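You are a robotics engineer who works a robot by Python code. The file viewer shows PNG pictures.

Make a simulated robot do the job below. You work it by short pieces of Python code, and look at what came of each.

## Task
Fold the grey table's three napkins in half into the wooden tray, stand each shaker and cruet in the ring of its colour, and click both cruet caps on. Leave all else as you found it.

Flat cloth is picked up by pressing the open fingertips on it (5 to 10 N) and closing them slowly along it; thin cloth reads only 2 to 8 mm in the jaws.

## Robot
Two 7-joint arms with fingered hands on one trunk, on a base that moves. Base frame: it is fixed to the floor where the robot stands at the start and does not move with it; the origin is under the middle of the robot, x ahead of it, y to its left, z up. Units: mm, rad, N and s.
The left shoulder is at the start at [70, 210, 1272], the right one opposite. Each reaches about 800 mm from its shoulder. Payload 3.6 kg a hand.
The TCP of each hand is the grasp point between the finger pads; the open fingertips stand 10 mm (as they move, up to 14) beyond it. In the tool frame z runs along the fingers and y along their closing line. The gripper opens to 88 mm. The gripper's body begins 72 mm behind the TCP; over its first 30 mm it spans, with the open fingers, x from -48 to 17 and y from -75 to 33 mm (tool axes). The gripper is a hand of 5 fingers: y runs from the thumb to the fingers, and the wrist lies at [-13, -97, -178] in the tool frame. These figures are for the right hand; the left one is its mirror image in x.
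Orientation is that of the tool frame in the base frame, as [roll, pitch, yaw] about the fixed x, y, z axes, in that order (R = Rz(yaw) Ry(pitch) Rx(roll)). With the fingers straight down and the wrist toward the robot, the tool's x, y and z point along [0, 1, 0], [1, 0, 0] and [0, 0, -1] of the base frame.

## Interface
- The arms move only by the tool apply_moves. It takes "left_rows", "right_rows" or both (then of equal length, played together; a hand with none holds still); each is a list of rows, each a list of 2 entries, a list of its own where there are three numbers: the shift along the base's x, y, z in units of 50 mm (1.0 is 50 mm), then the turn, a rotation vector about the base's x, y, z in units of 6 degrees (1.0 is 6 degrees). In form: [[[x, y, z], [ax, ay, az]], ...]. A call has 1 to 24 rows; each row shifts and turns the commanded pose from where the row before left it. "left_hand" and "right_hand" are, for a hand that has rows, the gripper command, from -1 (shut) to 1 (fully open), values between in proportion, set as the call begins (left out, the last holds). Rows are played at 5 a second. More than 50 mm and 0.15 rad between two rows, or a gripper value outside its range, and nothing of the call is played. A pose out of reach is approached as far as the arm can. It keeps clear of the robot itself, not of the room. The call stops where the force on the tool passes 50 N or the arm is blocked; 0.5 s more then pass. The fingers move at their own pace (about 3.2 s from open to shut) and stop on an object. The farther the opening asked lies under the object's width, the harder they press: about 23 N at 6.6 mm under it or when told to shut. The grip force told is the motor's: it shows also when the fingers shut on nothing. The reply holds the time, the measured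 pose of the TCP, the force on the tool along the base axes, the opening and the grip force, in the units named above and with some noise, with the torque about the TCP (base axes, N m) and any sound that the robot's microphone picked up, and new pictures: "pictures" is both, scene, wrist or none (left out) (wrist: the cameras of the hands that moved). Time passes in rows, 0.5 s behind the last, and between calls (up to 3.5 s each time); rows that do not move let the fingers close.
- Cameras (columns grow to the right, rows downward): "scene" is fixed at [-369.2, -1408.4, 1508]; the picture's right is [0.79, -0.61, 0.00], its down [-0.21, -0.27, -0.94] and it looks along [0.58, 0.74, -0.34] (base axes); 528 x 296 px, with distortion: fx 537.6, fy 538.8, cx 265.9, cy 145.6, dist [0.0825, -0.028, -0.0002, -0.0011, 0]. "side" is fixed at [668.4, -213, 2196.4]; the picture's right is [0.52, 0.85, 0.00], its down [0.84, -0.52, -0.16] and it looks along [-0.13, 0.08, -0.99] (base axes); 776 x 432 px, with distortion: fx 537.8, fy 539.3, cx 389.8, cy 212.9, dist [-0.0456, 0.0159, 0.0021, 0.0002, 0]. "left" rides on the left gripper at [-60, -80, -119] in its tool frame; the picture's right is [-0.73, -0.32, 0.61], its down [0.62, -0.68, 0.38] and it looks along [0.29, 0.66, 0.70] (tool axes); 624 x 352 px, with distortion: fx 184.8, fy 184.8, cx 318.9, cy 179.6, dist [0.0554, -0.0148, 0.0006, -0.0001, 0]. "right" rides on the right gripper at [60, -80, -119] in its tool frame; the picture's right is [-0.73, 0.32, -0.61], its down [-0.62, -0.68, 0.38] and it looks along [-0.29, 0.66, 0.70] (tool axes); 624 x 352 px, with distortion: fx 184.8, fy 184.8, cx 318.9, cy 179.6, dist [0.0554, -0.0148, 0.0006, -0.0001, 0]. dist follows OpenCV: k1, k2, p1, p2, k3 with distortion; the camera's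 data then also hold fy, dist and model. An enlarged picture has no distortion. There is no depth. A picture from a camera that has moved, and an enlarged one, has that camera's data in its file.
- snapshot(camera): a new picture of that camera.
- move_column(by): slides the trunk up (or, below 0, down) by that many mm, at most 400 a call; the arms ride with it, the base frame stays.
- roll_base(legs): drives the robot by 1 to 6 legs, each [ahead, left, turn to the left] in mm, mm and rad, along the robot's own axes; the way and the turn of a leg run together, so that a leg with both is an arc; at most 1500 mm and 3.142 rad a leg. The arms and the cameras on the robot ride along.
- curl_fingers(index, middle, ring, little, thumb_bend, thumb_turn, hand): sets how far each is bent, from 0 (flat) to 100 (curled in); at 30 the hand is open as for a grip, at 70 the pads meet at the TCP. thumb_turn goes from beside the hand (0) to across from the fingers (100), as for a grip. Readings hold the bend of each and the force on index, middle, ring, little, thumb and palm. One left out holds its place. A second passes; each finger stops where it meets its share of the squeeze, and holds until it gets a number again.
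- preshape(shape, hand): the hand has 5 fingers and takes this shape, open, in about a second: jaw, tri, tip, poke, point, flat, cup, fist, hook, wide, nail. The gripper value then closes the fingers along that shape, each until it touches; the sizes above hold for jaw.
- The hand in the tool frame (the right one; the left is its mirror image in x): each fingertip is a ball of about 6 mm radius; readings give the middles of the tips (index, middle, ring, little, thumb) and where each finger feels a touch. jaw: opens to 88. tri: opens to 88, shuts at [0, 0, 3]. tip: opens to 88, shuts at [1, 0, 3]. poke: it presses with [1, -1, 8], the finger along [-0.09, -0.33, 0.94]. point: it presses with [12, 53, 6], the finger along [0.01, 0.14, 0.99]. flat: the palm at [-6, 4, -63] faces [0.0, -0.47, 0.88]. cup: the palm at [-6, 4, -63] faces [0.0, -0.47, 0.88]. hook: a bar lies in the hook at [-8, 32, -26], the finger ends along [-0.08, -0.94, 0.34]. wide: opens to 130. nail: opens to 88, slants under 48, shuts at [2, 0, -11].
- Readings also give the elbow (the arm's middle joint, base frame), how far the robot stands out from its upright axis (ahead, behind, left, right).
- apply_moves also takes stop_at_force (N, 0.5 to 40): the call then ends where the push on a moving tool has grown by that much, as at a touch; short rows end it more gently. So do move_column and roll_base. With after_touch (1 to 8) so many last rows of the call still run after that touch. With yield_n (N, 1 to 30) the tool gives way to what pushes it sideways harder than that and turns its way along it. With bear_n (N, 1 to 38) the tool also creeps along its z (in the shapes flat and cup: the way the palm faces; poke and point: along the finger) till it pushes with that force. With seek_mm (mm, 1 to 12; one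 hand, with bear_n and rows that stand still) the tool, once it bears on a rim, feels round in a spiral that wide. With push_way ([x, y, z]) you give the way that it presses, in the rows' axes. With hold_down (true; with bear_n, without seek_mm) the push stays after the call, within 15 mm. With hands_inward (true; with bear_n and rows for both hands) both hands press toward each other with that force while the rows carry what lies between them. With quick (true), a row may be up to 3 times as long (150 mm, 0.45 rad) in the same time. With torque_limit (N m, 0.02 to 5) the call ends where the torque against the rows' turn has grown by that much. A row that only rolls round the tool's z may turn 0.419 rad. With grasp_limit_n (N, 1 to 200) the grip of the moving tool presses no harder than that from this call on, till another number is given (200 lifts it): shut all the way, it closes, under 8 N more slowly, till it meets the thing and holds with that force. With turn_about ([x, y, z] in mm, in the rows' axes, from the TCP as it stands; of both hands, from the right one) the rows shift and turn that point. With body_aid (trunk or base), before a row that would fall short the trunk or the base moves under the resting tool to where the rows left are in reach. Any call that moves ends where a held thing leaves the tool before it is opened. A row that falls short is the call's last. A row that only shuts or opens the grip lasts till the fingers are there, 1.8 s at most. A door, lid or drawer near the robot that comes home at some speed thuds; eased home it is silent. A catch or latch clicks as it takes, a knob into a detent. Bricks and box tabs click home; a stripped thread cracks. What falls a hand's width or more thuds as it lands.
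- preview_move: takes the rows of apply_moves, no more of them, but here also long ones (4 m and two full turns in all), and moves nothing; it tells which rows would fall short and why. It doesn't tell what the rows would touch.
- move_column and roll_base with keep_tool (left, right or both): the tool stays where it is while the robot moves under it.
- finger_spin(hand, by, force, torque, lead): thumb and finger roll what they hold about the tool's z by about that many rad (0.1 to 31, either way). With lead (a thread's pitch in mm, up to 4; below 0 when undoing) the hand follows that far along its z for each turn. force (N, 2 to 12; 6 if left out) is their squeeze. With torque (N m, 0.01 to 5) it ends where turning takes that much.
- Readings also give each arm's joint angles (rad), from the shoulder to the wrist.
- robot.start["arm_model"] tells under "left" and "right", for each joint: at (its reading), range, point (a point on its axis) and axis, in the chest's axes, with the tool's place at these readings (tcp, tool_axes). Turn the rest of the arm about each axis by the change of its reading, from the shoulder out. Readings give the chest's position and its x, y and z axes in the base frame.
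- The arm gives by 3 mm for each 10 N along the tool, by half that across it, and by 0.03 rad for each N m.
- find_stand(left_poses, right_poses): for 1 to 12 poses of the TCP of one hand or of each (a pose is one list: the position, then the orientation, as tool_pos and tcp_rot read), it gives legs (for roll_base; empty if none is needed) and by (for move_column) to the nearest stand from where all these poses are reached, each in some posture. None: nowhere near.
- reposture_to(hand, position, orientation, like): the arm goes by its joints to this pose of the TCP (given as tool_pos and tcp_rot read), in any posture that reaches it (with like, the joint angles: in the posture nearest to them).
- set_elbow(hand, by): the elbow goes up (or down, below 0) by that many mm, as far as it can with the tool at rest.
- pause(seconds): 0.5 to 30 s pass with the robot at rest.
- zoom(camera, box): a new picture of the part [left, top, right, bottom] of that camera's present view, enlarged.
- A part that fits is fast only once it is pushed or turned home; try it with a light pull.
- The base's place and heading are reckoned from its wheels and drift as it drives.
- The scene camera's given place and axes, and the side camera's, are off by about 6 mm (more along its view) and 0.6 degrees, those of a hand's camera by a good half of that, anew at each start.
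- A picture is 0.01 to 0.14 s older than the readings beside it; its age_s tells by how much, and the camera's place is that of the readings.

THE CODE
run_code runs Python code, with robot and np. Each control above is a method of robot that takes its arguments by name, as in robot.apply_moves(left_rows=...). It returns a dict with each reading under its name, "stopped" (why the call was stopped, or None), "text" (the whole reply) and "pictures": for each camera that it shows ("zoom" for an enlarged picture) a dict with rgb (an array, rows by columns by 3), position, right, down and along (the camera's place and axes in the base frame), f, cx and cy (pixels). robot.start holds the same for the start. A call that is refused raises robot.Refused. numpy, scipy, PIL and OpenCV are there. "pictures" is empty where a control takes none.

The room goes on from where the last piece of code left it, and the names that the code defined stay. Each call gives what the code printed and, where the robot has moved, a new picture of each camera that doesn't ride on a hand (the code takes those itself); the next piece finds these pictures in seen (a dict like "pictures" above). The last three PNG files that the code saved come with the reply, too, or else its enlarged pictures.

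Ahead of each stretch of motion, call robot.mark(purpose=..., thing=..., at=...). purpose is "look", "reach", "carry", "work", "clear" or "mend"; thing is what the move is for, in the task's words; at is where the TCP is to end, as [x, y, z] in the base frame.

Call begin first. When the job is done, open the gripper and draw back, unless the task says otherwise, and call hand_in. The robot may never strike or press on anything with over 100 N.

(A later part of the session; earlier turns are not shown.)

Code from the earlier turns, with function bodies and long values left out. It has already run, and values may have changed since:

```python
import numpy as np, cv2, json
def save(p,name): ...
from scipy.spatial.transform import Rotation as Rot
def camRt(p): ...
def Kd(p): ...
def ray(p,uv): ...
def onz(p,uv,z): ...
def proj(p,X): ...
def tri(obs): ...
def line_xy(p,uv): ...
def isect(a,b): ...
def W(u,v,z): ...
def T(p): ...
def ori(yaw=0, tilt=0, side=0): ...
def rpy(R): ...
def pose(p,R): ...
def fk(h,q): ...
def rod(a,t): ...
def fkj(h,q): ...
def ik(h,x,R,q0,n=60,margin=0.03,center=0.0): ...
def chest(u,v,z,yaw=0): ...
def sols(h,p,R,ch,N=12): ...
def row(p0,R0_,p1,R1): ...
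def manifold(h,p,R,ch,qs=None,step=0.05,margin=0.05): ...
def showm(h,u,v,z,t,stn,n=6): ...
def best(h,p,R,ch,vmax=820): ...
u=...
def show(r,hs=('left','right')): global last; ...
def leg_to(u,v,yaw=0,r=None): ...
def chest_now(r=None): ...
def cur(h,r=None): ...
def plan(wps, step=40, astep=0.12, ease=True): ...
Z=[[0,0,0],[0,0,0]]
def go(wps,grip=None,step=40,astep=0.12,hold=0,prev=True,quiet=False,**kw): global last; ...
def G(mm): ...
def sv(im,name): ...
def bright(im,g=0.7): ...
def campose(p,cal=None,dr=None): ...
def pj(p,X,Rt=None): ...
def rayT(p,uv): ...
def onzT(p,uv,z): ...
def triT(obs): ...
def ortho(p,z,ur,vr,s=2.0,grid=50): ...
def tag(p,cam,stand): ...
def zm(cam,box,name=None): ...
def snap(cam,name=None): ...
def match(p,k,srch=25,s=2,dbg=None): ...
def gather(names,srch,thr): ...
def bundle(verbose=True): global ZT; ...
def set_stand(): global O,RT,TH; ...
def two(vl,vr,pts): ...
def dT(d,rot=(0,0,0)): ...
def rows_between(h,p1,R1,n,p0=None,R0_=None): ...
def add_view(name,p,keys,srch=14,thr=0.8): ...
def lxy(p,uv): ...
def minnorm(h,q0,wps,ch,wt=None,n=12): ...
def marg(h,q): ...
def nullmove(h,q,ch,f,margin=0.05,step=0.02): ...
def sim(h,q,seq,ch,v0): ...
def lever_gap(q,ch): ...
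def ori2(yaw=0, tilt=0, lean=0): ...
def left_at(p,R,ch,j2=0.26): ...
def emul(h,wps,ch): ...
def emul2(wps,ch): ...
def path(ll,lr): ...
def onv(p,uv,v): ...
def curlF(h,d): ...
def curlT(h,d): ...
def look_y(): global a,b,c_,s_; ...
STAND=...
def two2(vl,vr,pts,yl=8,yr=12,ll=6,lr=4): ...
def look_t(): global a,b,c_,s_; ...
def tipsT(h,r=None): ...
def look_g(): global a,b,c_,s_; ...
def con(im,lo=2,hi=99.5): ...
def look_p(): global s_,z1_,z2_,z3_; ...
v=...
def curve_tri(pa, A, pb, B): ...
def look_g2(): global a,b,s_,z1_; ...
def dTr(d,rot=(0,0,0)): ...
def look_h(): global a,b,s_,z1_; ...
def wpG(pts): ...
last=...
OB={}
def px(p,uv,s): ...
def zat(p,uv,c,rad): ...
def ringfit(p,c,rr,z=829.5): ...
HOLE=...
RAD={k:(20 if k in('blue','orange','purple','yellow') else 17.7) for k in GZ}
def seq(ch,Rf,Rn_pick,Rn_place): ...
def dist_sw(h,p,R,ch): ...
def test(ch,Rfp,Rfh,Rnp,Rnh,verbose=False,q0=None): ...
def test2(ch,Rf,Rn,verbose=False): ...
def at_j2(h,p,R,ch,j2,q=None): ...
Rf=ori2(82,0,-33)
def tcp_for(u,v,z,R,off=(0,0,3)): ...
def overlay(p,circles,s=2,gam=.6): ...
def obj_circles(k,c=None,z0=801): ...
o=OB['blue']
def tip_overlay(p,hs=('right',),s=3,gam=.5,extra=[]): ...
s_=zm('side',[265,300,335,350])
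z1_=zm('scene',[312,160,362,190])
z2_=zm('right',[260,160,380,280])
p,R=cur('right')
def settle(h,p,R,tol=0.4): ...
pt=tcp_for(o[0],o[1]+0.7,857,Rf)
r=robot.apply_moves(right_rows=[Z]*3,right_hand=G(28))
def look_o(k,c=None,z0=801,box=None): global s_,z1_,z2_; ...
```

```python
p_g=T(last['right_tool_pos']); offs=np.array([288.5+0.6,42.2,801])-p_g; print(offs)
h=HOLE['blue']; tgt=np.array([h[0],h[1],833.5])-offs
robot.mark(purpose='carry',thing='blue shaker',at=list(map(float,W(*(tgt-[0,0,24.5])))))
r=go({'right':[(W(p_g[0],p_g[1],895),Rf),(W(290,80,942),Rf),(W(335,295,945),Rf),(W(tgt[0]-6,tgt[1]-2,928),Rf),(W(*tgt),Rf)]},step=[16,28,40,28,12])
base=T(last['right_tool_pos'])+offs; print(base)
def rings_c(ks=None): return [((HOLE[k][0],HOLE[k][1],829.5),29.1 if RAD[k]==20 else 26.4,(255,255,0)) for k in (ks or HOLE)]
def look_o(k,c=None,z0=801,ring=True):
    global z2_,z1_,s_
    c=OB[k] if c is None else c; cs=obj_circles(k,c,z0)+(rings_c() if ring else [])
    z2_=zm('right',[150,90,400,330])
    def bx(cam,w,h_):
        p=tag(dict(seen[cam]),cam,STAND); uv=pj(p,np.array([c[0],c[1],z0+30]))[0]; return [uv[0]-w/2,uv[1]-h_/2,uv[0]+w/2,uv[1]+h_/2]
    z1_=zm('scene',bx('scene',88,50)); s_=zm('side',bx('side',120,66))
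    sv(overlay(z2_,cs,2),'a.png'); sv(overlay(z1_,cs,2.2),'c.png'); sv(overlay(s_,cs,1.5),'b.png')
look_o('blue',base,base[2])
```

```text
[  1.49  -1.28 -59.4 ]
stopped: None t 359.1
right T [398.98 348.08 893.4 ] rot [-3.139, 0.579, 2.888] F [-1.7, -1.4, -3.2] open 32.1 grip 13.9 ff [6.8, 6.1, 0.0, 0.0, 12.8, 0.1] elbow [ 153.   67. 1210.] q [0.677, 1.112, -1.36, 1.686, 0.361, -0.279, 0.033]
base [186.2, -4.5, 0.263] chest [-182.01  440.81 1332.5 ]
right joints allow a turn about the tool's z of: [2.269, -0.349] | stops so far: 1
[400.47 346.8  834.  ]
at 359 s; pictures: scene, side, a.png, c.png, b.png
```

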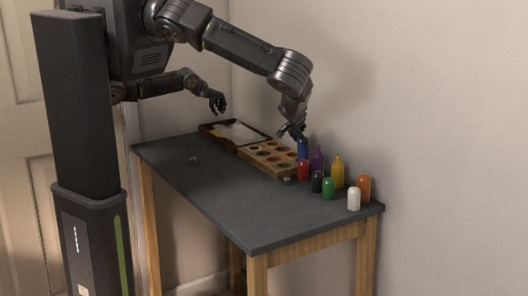

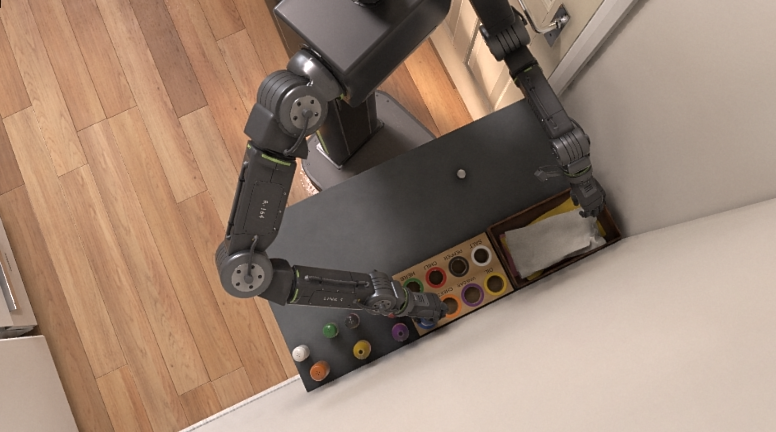

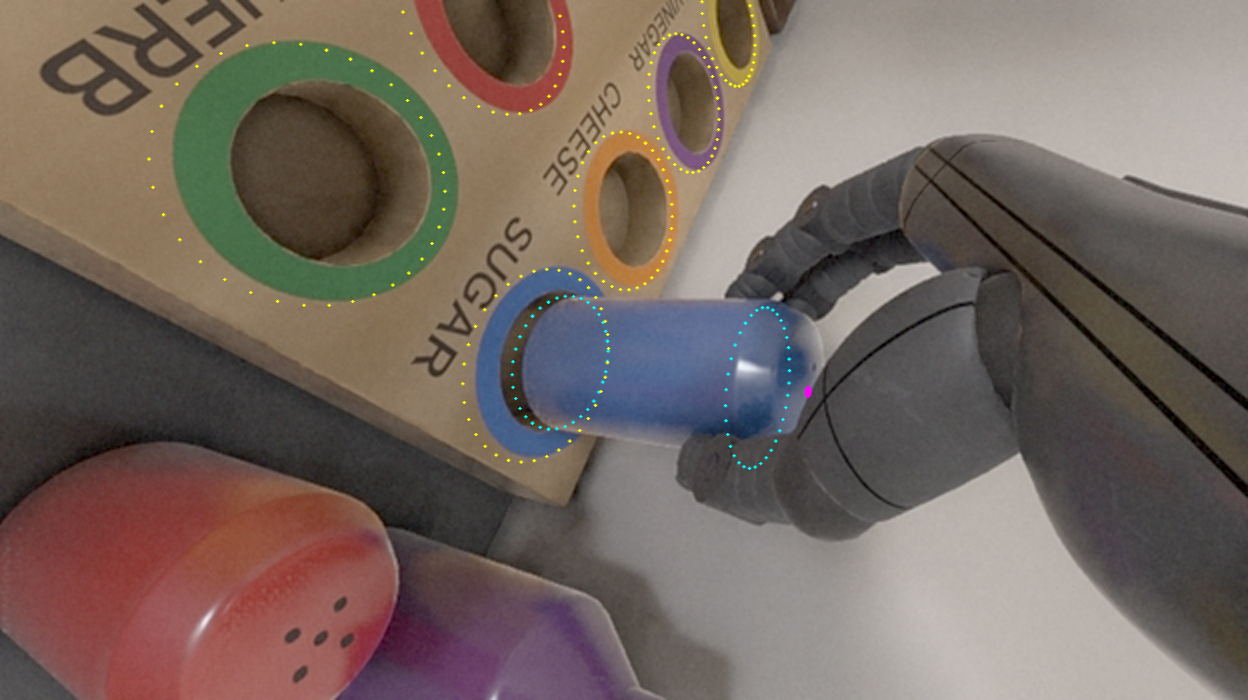

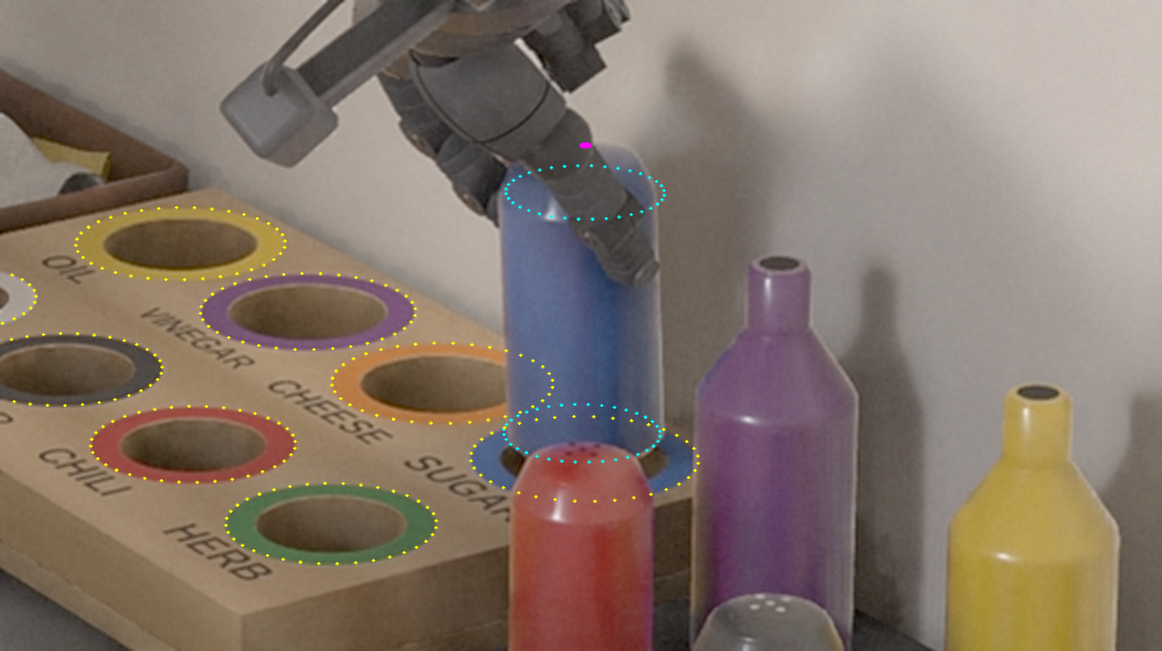

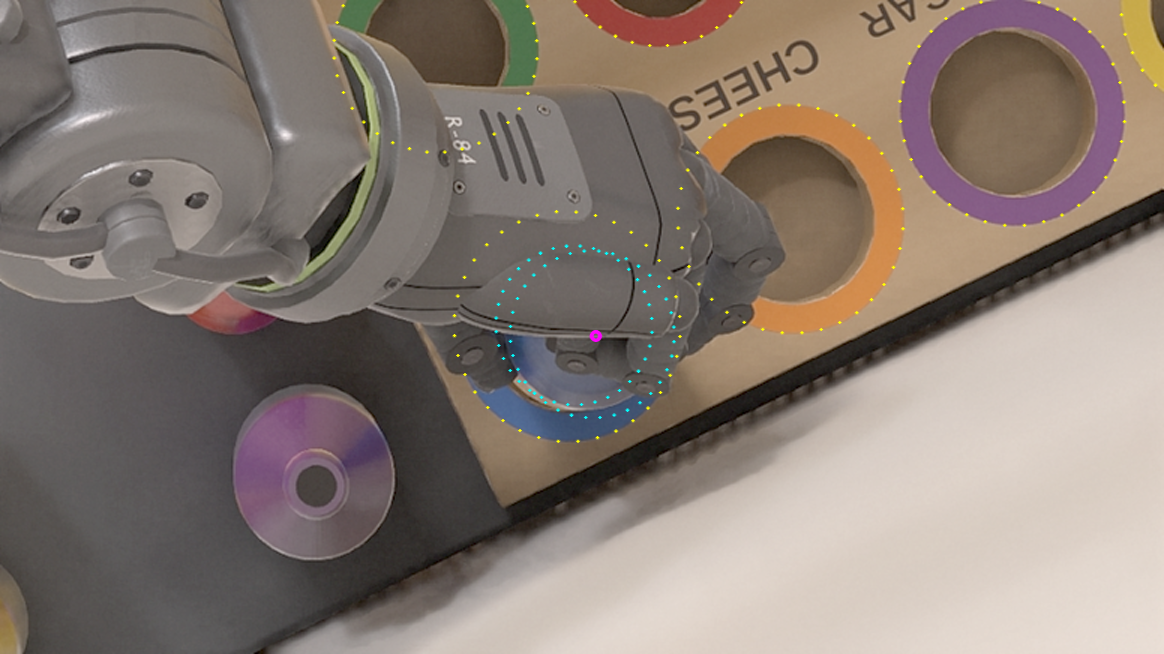

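```python
print(cur('right'))
print(last.keys())
```

```text
(array([ 757.1, -161. ,  893.4]), array([[-0.81,  0.25,  0.53],
       [ 0.21,  0.97, -0.14],
       [-0.55, -0.  , -0.84]]))
dict_keys(['stopped', 'text', 'clock', 'left_tool_pos', 'left_tcp_rot', 'left_wrist_force', 'left_wrist_torque', 'left_opening', 'left_grip_force', 'left_shape', 'left_bend', 'left_finger forces', 'left_fingertips', 'left_joint angles', 'left_elbow', 'right_tool_pos', 'right_tcp_rot', 'right_wrist_force', 'right_wrist_torque', 'right_opening', 'right_grip_force', 'right_shape', 'right_bend', 'right_finger forces', 'right_fingertips', 'right_touch', 'right_joint angles', 'right_elbow', "right joints allow a turn about the tool's z of", 'trunk travel left (down, up)', 'robot x, y, heading', 'stands out', 'chest position', 'chest axes', 'stops so far', 'pictures'])
at 359 s; pictures: none, as the robot has not moved
```

```python
p,R=cur('right'); t=T(p)
robot.mark(purpose='carry',thing='blue shaker',at=list(map(float,W(t[0],t[1]-1.2,868.5))))
rows=[dT([0,-1.1,-2])]+[dT([0,0,-4])]*6
r=robot.apply_moves(right_rows=rows,stop_at_force=5); show(r,['right']); print(r['right_wrist_torque'])
```

```text
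stopped: None t 360.9
right T [399.09 346.28 868.7 ] rot [-3.139, 0.581, 2.888] F [-0.8, -1.2, -1.0] open 32.1 grip 14.8 ff [7.0, 7.6, 0.0, 0.0, 13.9, 0.0] elbow [ 150.   74. 1194.] q [0.614, 1.061, -1.323, 1.604, 0.307, -0.236, 0.044]
base [186.2, -4.5, 0.263] chest [-182.21  440.78 1332.5 ]
right joints allow a turn about the tool's z of: [1.571, -0.175] | stops so far: 1
[0.19, -0.36, -0.01]
at 361 s; pictures: scene, side
```

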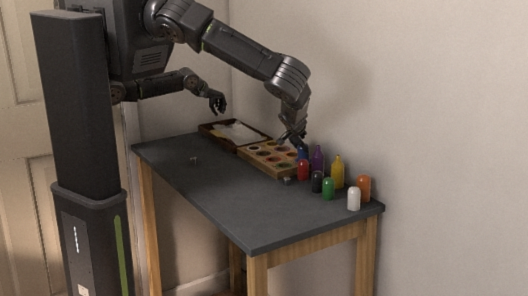

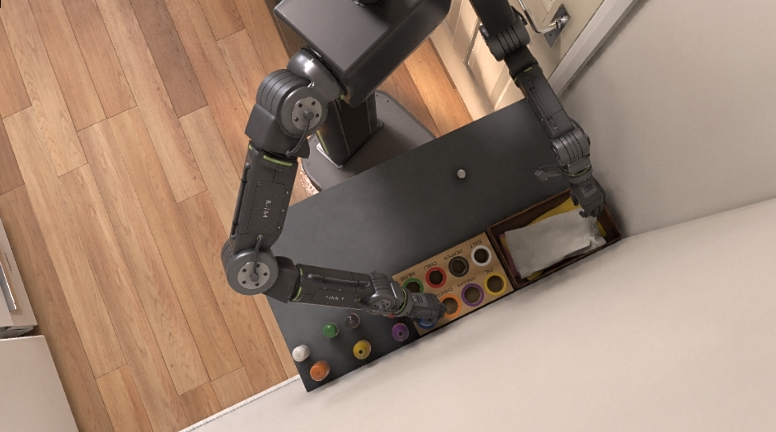

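```python
rows=[dT([0,0,-1.5])]*6
r=robot.apply_moves(right_rows=rows,stop_at_force=3.5); show(r,['right']); print(r['right_wrist_torque'])
p,R=cur('right'); base=T(p)+offs; print(base)
look_o('blue',base,base[2])
```

```text
stopped: stopped in row 3 (right hand): the force on the tool changed by as much as was asked; the commanded pose now lies on the row's line, as far along as the tool got t 362.1
right T [399.44 346.73 868.2 ] rot [-3.139, 0.581, 2.888] F [-1.2, -1.2, -0.6] open 32.1 grip 15.1 ff [7.3, 7.4, 0.1, 0.0, 13.7, 0.1] elbow [ 150.   74. 1194.] q [0.616, 1.059, -1.326, 1.6, 0.311, -0.236, 0.044]
base [186.2, -4.5, 0.263] chest [-182.23  440.88 1332.4 ]
right joints allow a turn about the tool's z of: [1.571, -0.175] | stops so far: 1 | stopped in row 3 (right hand): the force on the tool changed by as much as was asked; the commanded pose now lies on the row's line, as far along as the tool got
[0.2, -0.34, -0.02]
[400.93 345.44 808.8 ]
at 362 s; pictures: scene, side, a.png, c.png, b.png
```

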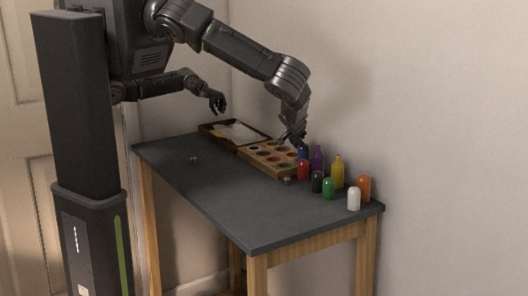

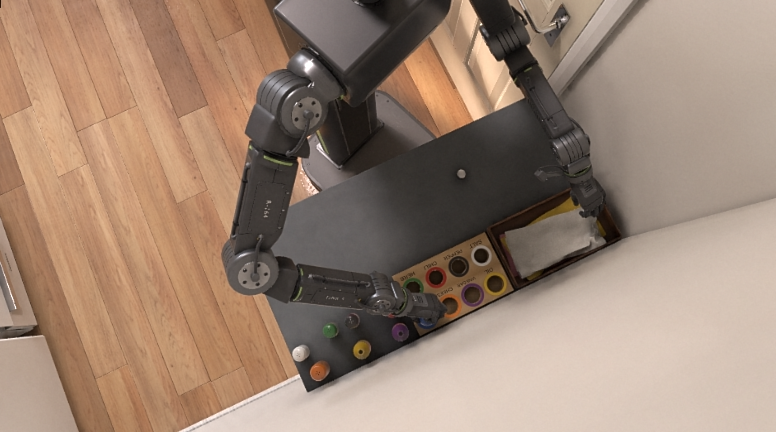

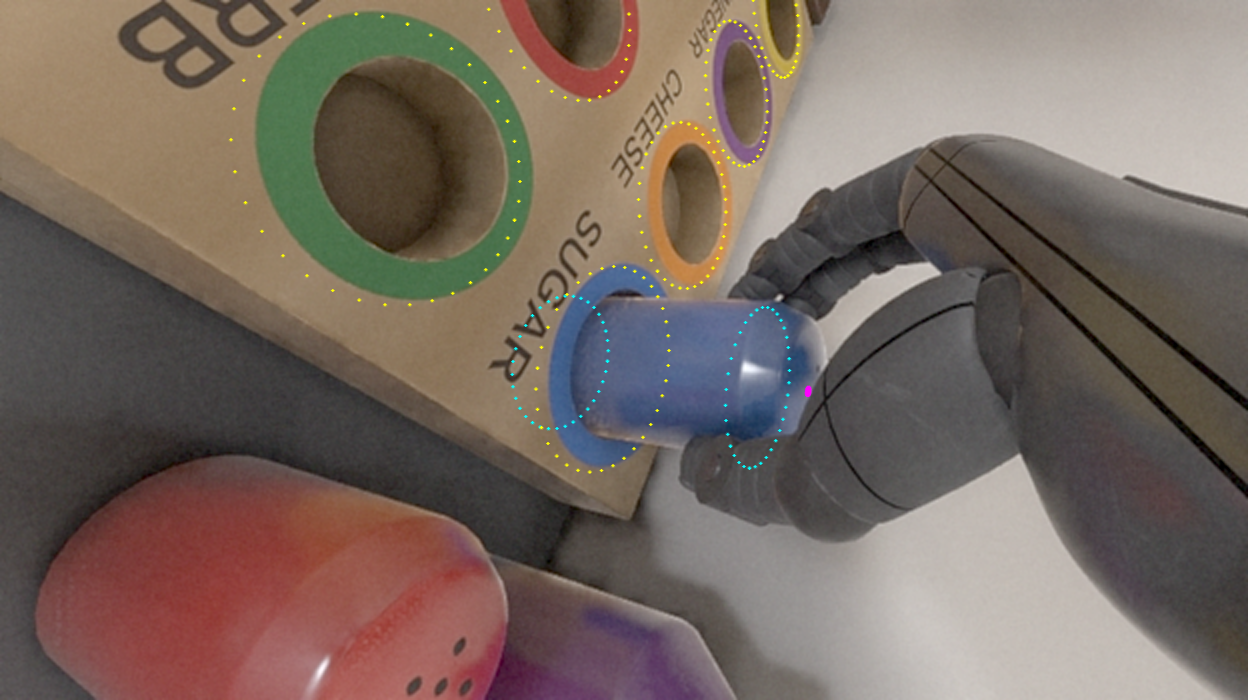

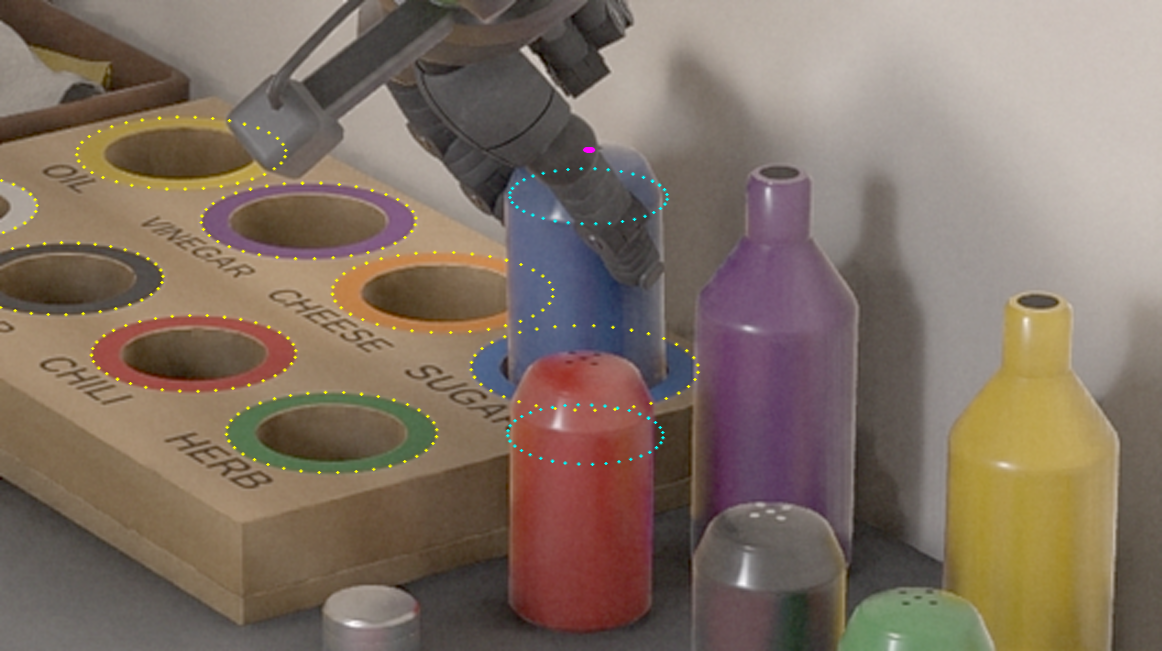

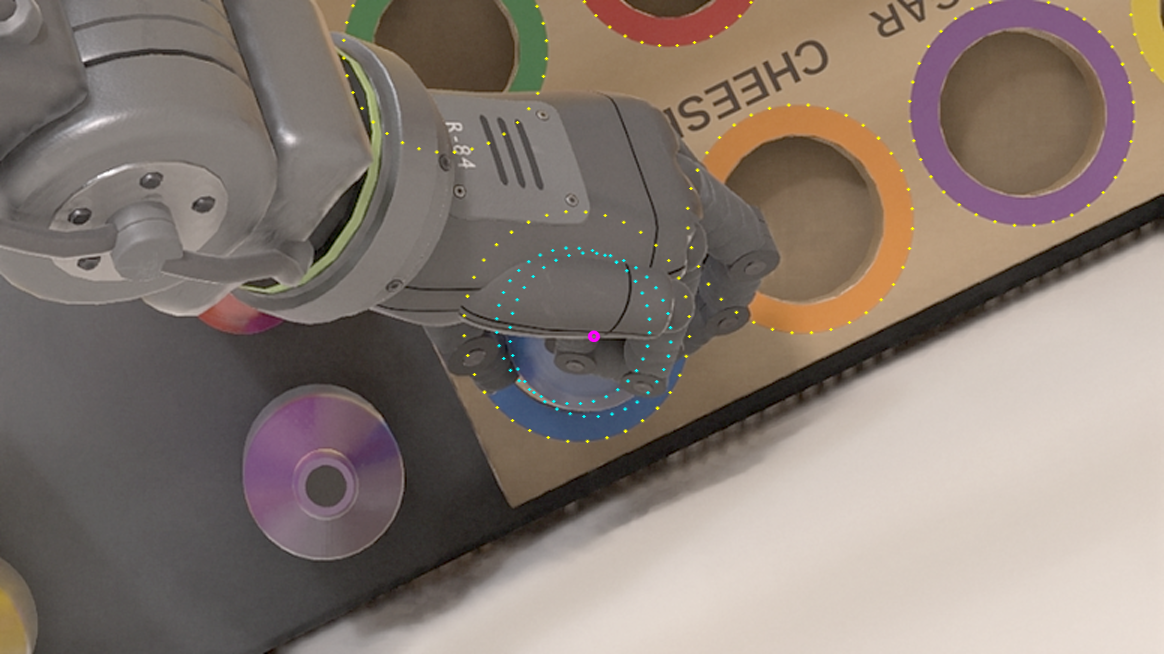

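```python
p,R=cur('right'); t=T(p)
robot.mark(purpose='clear',thing='blue shaker',at=list(map(float,W(t[0],t[1],940))))
r=robot.apply_moves(right_rows=[Z]*3,right_hand=G(54)); show(r,['right'])
print(tipsT('right'))
u,v=OB['orange']
ph=tcp_for(u,v,912,Rf)
wps=[(W(t[0],t[1],915),Rf),(W(t[0]-8,t[1]-25,945),Rf),(W(395,130,945),Rf),(ph,Rf)]
robot.mark(purpose='reach',thing='orange shaker',at=list(map(float,ph)))
r=go({'right':wps},step=35)
look_o('orange')
```

```text
stopped: None t 363.8
right T [399.25 346.61 868.1 ] rot [-3.137, 0.581, 2.889] F [-1.8, -0.9, -2.2] open 53.5 grip 0.1 ff [0.0, 0.1, 0.0, 0.0, 0.0, 0.1] elbow [ 150.   74. 1194.] q [0.616, 1.059, -1.326, 1.6, 0.311, -0.236, 0.044]
base [186.2, -4.5, 0.263] chest [-182.23  440.88 1332.5 ]
right joints allow a turn about the tool's z of: [1.571, -0.175] | stops so far: 1
[[399.26 378.49 862.32]
 [411.81 377.77 869.11]
 [390.13 342.33 919.05]
 [394.49 339.74 929.42]
 [396.45 313.36 865.97]]
Traceback (most recent call last):
  File "code182", line 5, in <module>
    u,v=OB['orange']
    ^^^
ValueError: too many values to unpack (expected 2)
at 364 s; pictures: scene, side
```

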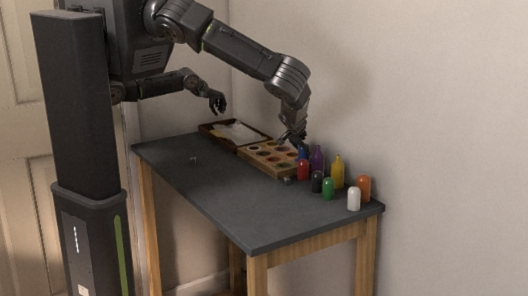

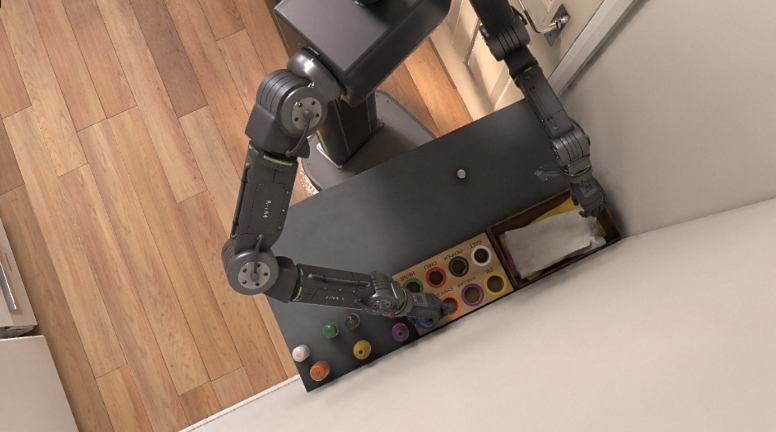

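```python
print(OB, HOLE)
p,R=cur('right'); t=T(p)
u,v=OB['orange'][:2]
ph=tcp_for(u,v,912,Rf)
wps=[(W(t[0],t[1],915),Rf),(W(t[0]-8,t[1]-20,945),Rf),(W(395,130,945),Rf),(ph,Rf)]
robot.mark(purpose='reach',thing='orange shaker',at=list(map(float,ph)))
r=go({'right':wps},step=35)
look_o('orange')
```

```text
{'blue': array([288.51,  42.19, 881.09]), 'white': array([348.87,  26.26, 867.22]), 'orange': array([406.35,  53.74, 880.95]), 'green': array([328.98, 116.09, 867.33]), 'black': array([330.72, 173.71, 866.62]), 'red': array([348.81, 274.39, 866.  ]), 'yellow': array([403.19, 168.23, 905.15]), 'purple': array([404.77, 270.73, 904.8 ]), 'cap1': array([281.06, 265.06, 821.88])} {'green': (322.3, 344.7), 'red': (321.85, 408.8), 'black': (321.4, 472.8), 'white': (320.95, 536.9), 'blue': (400.35, 345.4), 'orange': (399.9, 409.45), 'purple': (399.45, 473.45), 'yellow': (399.0, 537.5)}
stopped: None t 367.1
right T [404.44  54.35 913.6 ] rot [3.14, 0.571, 2.886] F [-1.4, -1.0, -2.0] open 53.5 grip 0.0 ff [0.1, 0.0, 0.1, 0.1, 0.0, 0.0] elbow [ 119.   11. 1294.] q [1.22, 1.436, -2.213, 1.189, 0.391, 0.616, 0.141]
base [186.2, -4.5, 0.263] chest [-182.42  439.95 1332.7 ]
right joints allow a turn about the tool's z of: [2.094, -3.491] | stops so far: 1
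at 367 s; pictures: scene, side, a.png, c.png, b.png
```

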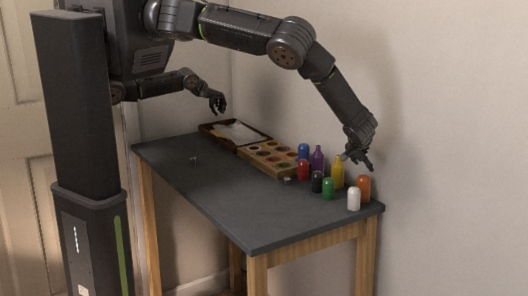

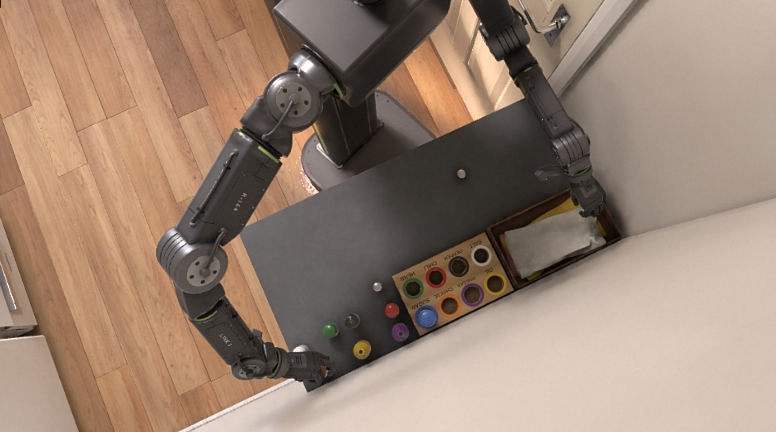

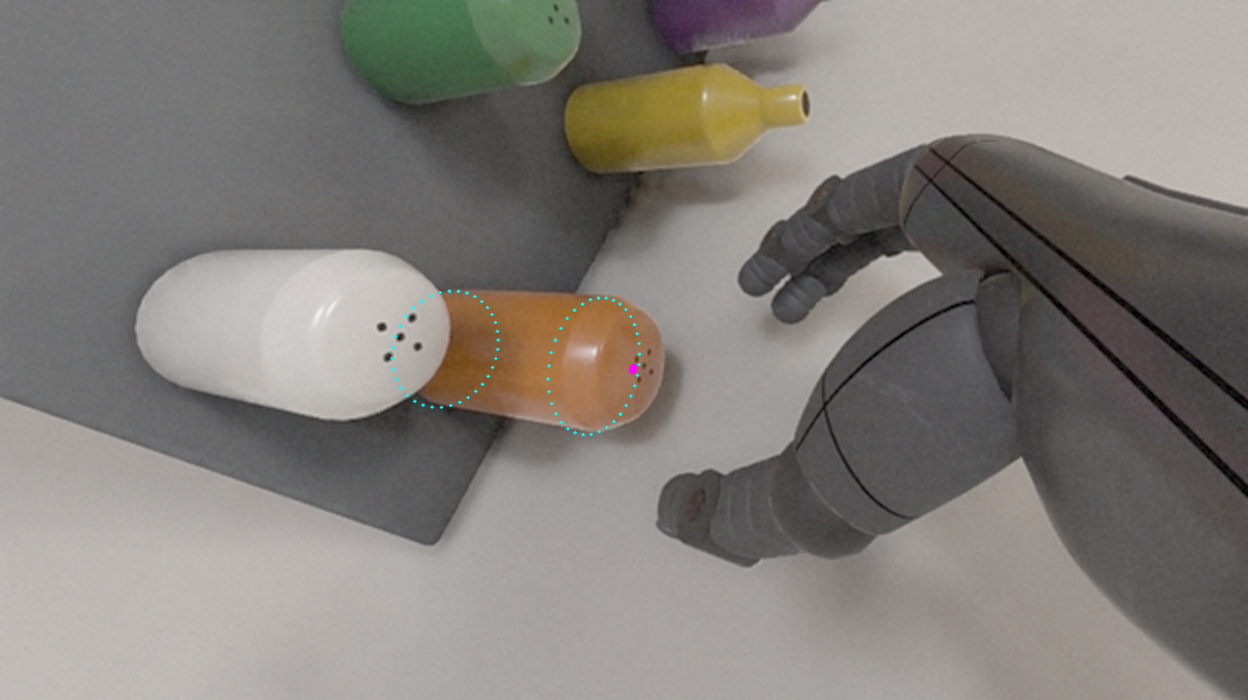

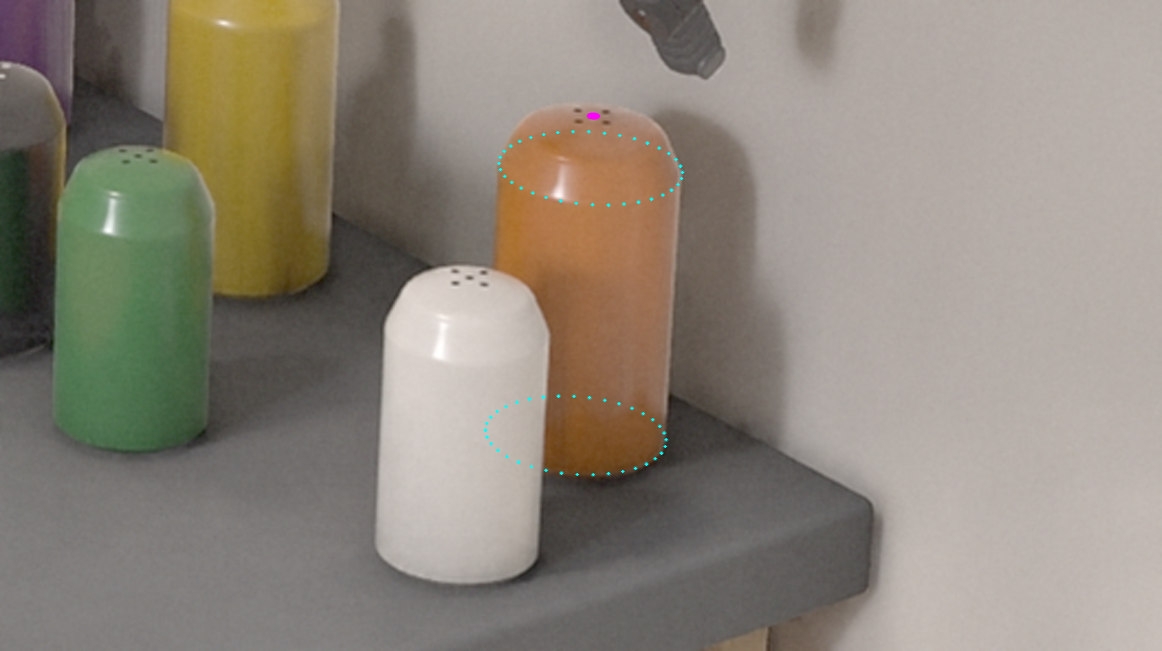

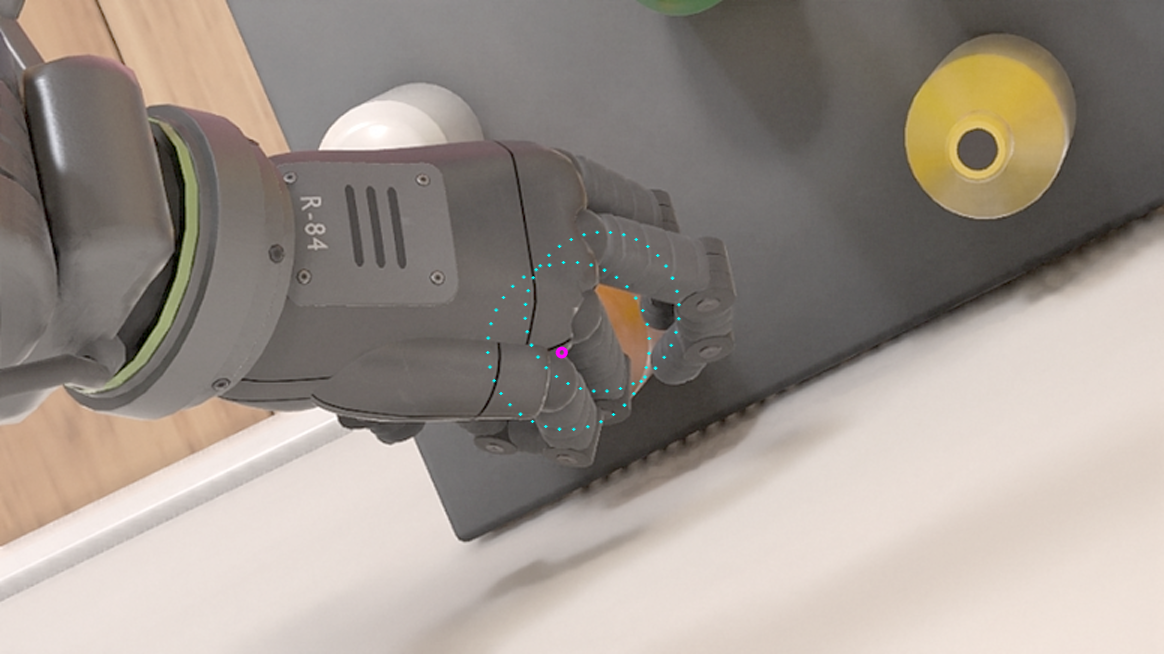

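```python
u,v=OB['orange'][:2]
pg=tcp_for(u,v+0.7,857,Rf)
robot.mark(purpose='reach',thing='orange shaker',at=list(map(float,pg)))
r=go({'right':[(pg,Rf)]},step=12,stop_at_force=5)
print(tipsT('right'))
if not r['stopped']:
    r=robot.apply_moves(right_rows=[Z]*3,right_hand=G(28)); show(r,['right']); print(tipsT('right')); print(r['right_wrist_torque'])
look_o('orange')
```

```text
stopped: None t 369.8
right T [404.87  54.1  860.2 ] rot [3.141, 0.578, 2.887] F [-1.8, -1.3, -2.2] open 53.5 grip 0.0 ff [0.1, 0.0, 0.0, 0.0, 0.0, 0.1] elbow [ 143.   38. 1253.] q [0.96, 1.262, -2.145, 0.972, 0.658, 0.719, -0.03]
base [186.2, -4.5, 0.263] chest [-182.22  439.98 1332.7 ]
right joints allow a turn about the tool's z of: [2.269, -3.491] | stops so far: 1
[[404.84  86.01 854.57]
 [417.41  85.26 861.33]
 [395.88  49.57 911.15]
 [400.72  48.08 920.14]
 [402.09  20.86 857.92]]
stopped: None t 371.5
right T [404.53  54.46 859.9 ] rot [-3.142, 0.578, 2.885] F [-1.5, -1.5, -1.8] open 30.8 grip 10.7 ff [5.9, 5.3, 0.0, 0.0, 11.4, 0.0] elbow [ 143.   38. 1253.] q [0.96, 1.262, -2.143, 0.974, 0.66, 0.717, -0.031]
base [186.2, -4.5, 0.263] chest [-182.22  439.98 1332.7 ]
right joints allow a turn about the tool's z of: [2.269, -3.491] | stops so far: 1
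[[403.69  77.51 853.68]
 [416.42  76.01 861.68]
 [392.39  51.72 916.54]
 [398.03  49.6  925.64]
 [402.47  30.41 857.3 ]]
[0.22, -0.35, 0.0]
at 371 s; pictures: scene, side, a.png, c.png, b.png
```

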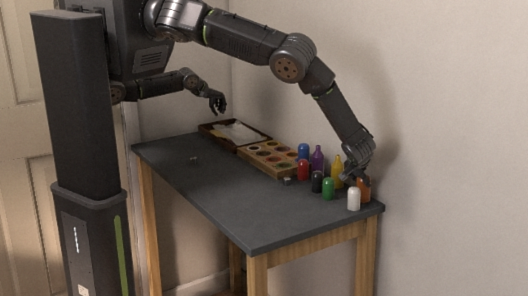

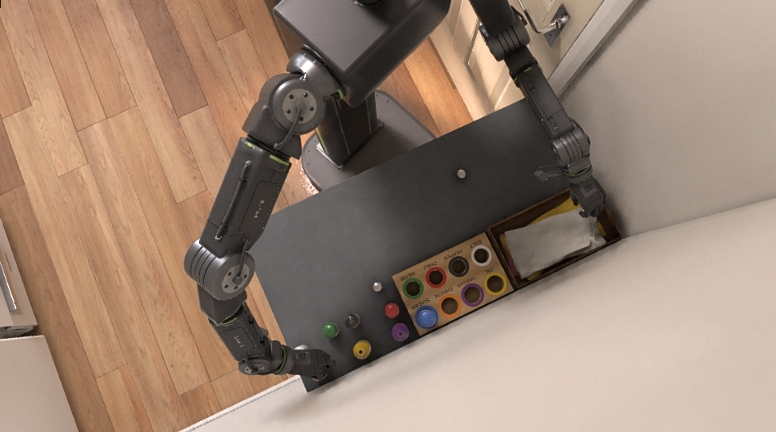

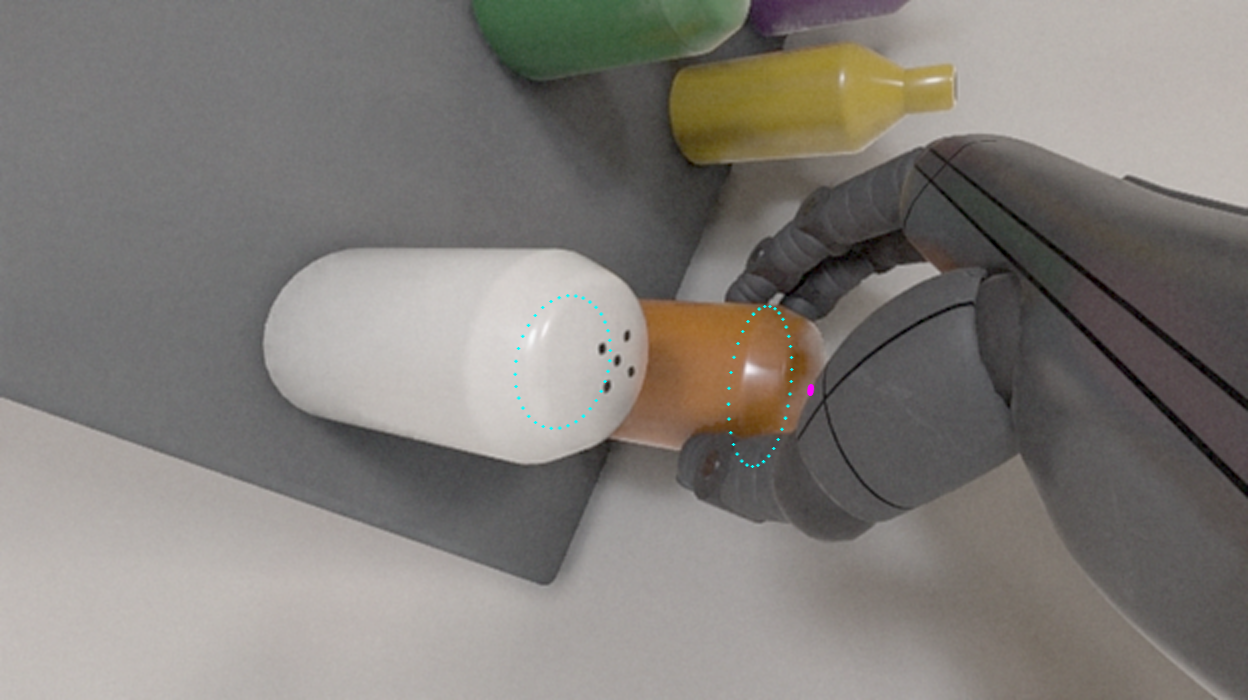

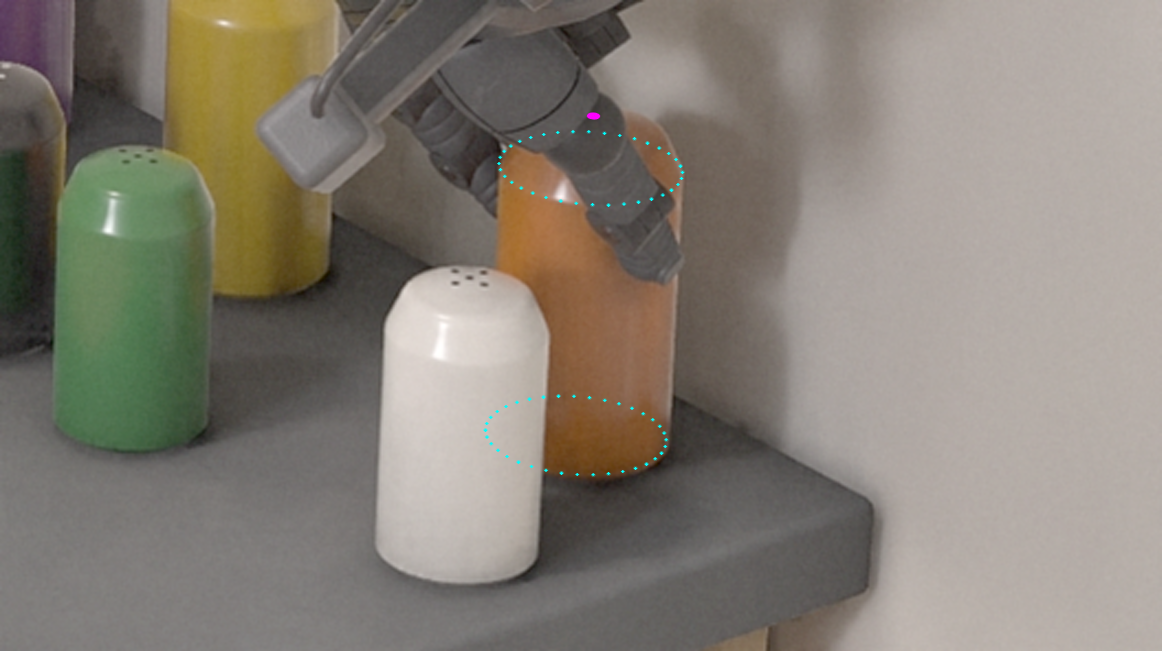

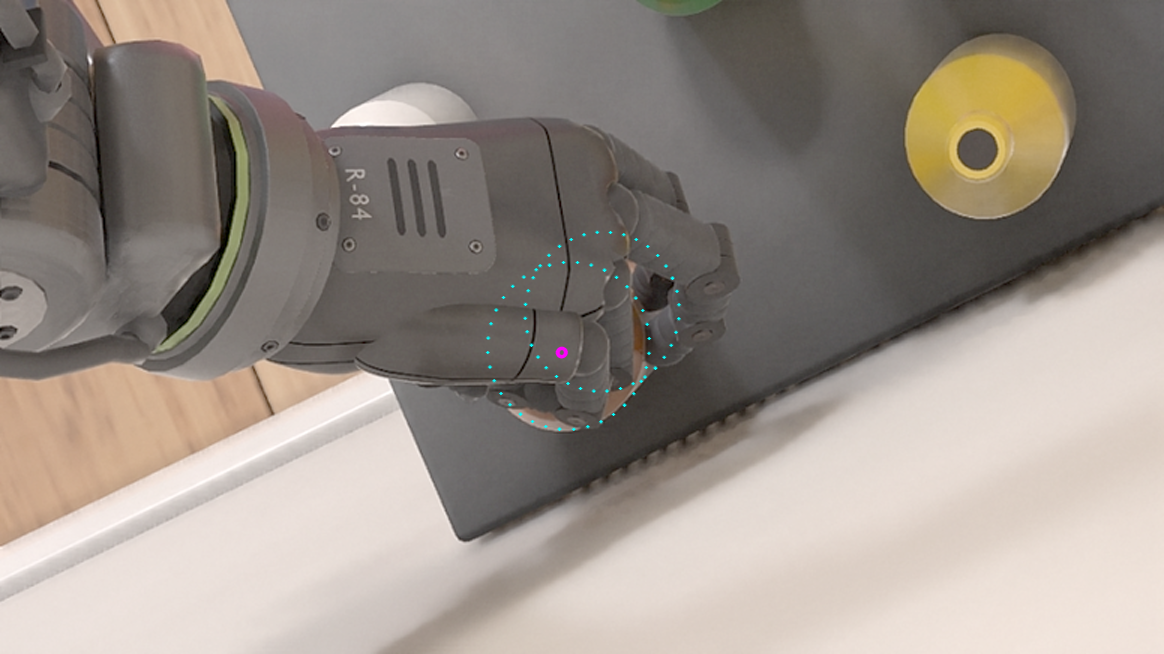

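```python
p,R=cur('right'); t=T(p)
offs=np.array([2.2,-1.3,-59.0])
hu,hv=HOLE['orange']
pt=np.array([hu,hv,834.0])-offs
robot.mark(purpose='carry',thing='orange shaker',at=list(map(float,W(pt[0],pt[1],868))))
wps=[(W(t[0]-2,t[1],900),Rf),(W(395,t[1]+25,955),Rf),(W(392,125,978),Rf),(W(392,330,978),Rf),(W(394,395,962),Rf),(W(pt[0],pt[1],925),Rf),(W(*pt),Rf)]
r=go({'right':wps},step=32,hold=1)
p,R=cur('right'); base=T(p)+offs; print(base,HOLE['orange'])
look_o('orange',base,base[2])
```

```text
stopped: None t 375.7
right T [398.49 411.15 892.8 ] rot [3.142, 0.578, 2.887] F [-1.4, -1.0, -3.2] open 31.9 grip 14.5 ff [6.6, 5.9, 0.1, 0.0, 12.5, 0.0] elbow [ 133.  103. 1144.] q [0.41, 0.878, -0.92, 1.667, -2.604, 0.503, 2.766]
base [186.2, -4.5, 0.263] chest [-182.05  441.1  1333.  ]
right joints allow a turn about the tool's z of: [0.175, -3.316] | stops so far: 1
[400.69 409.85 833.8 ] (399.9, 409.45)
at 376 s; pictures: scene, side, a.png, c.png, b.png
```

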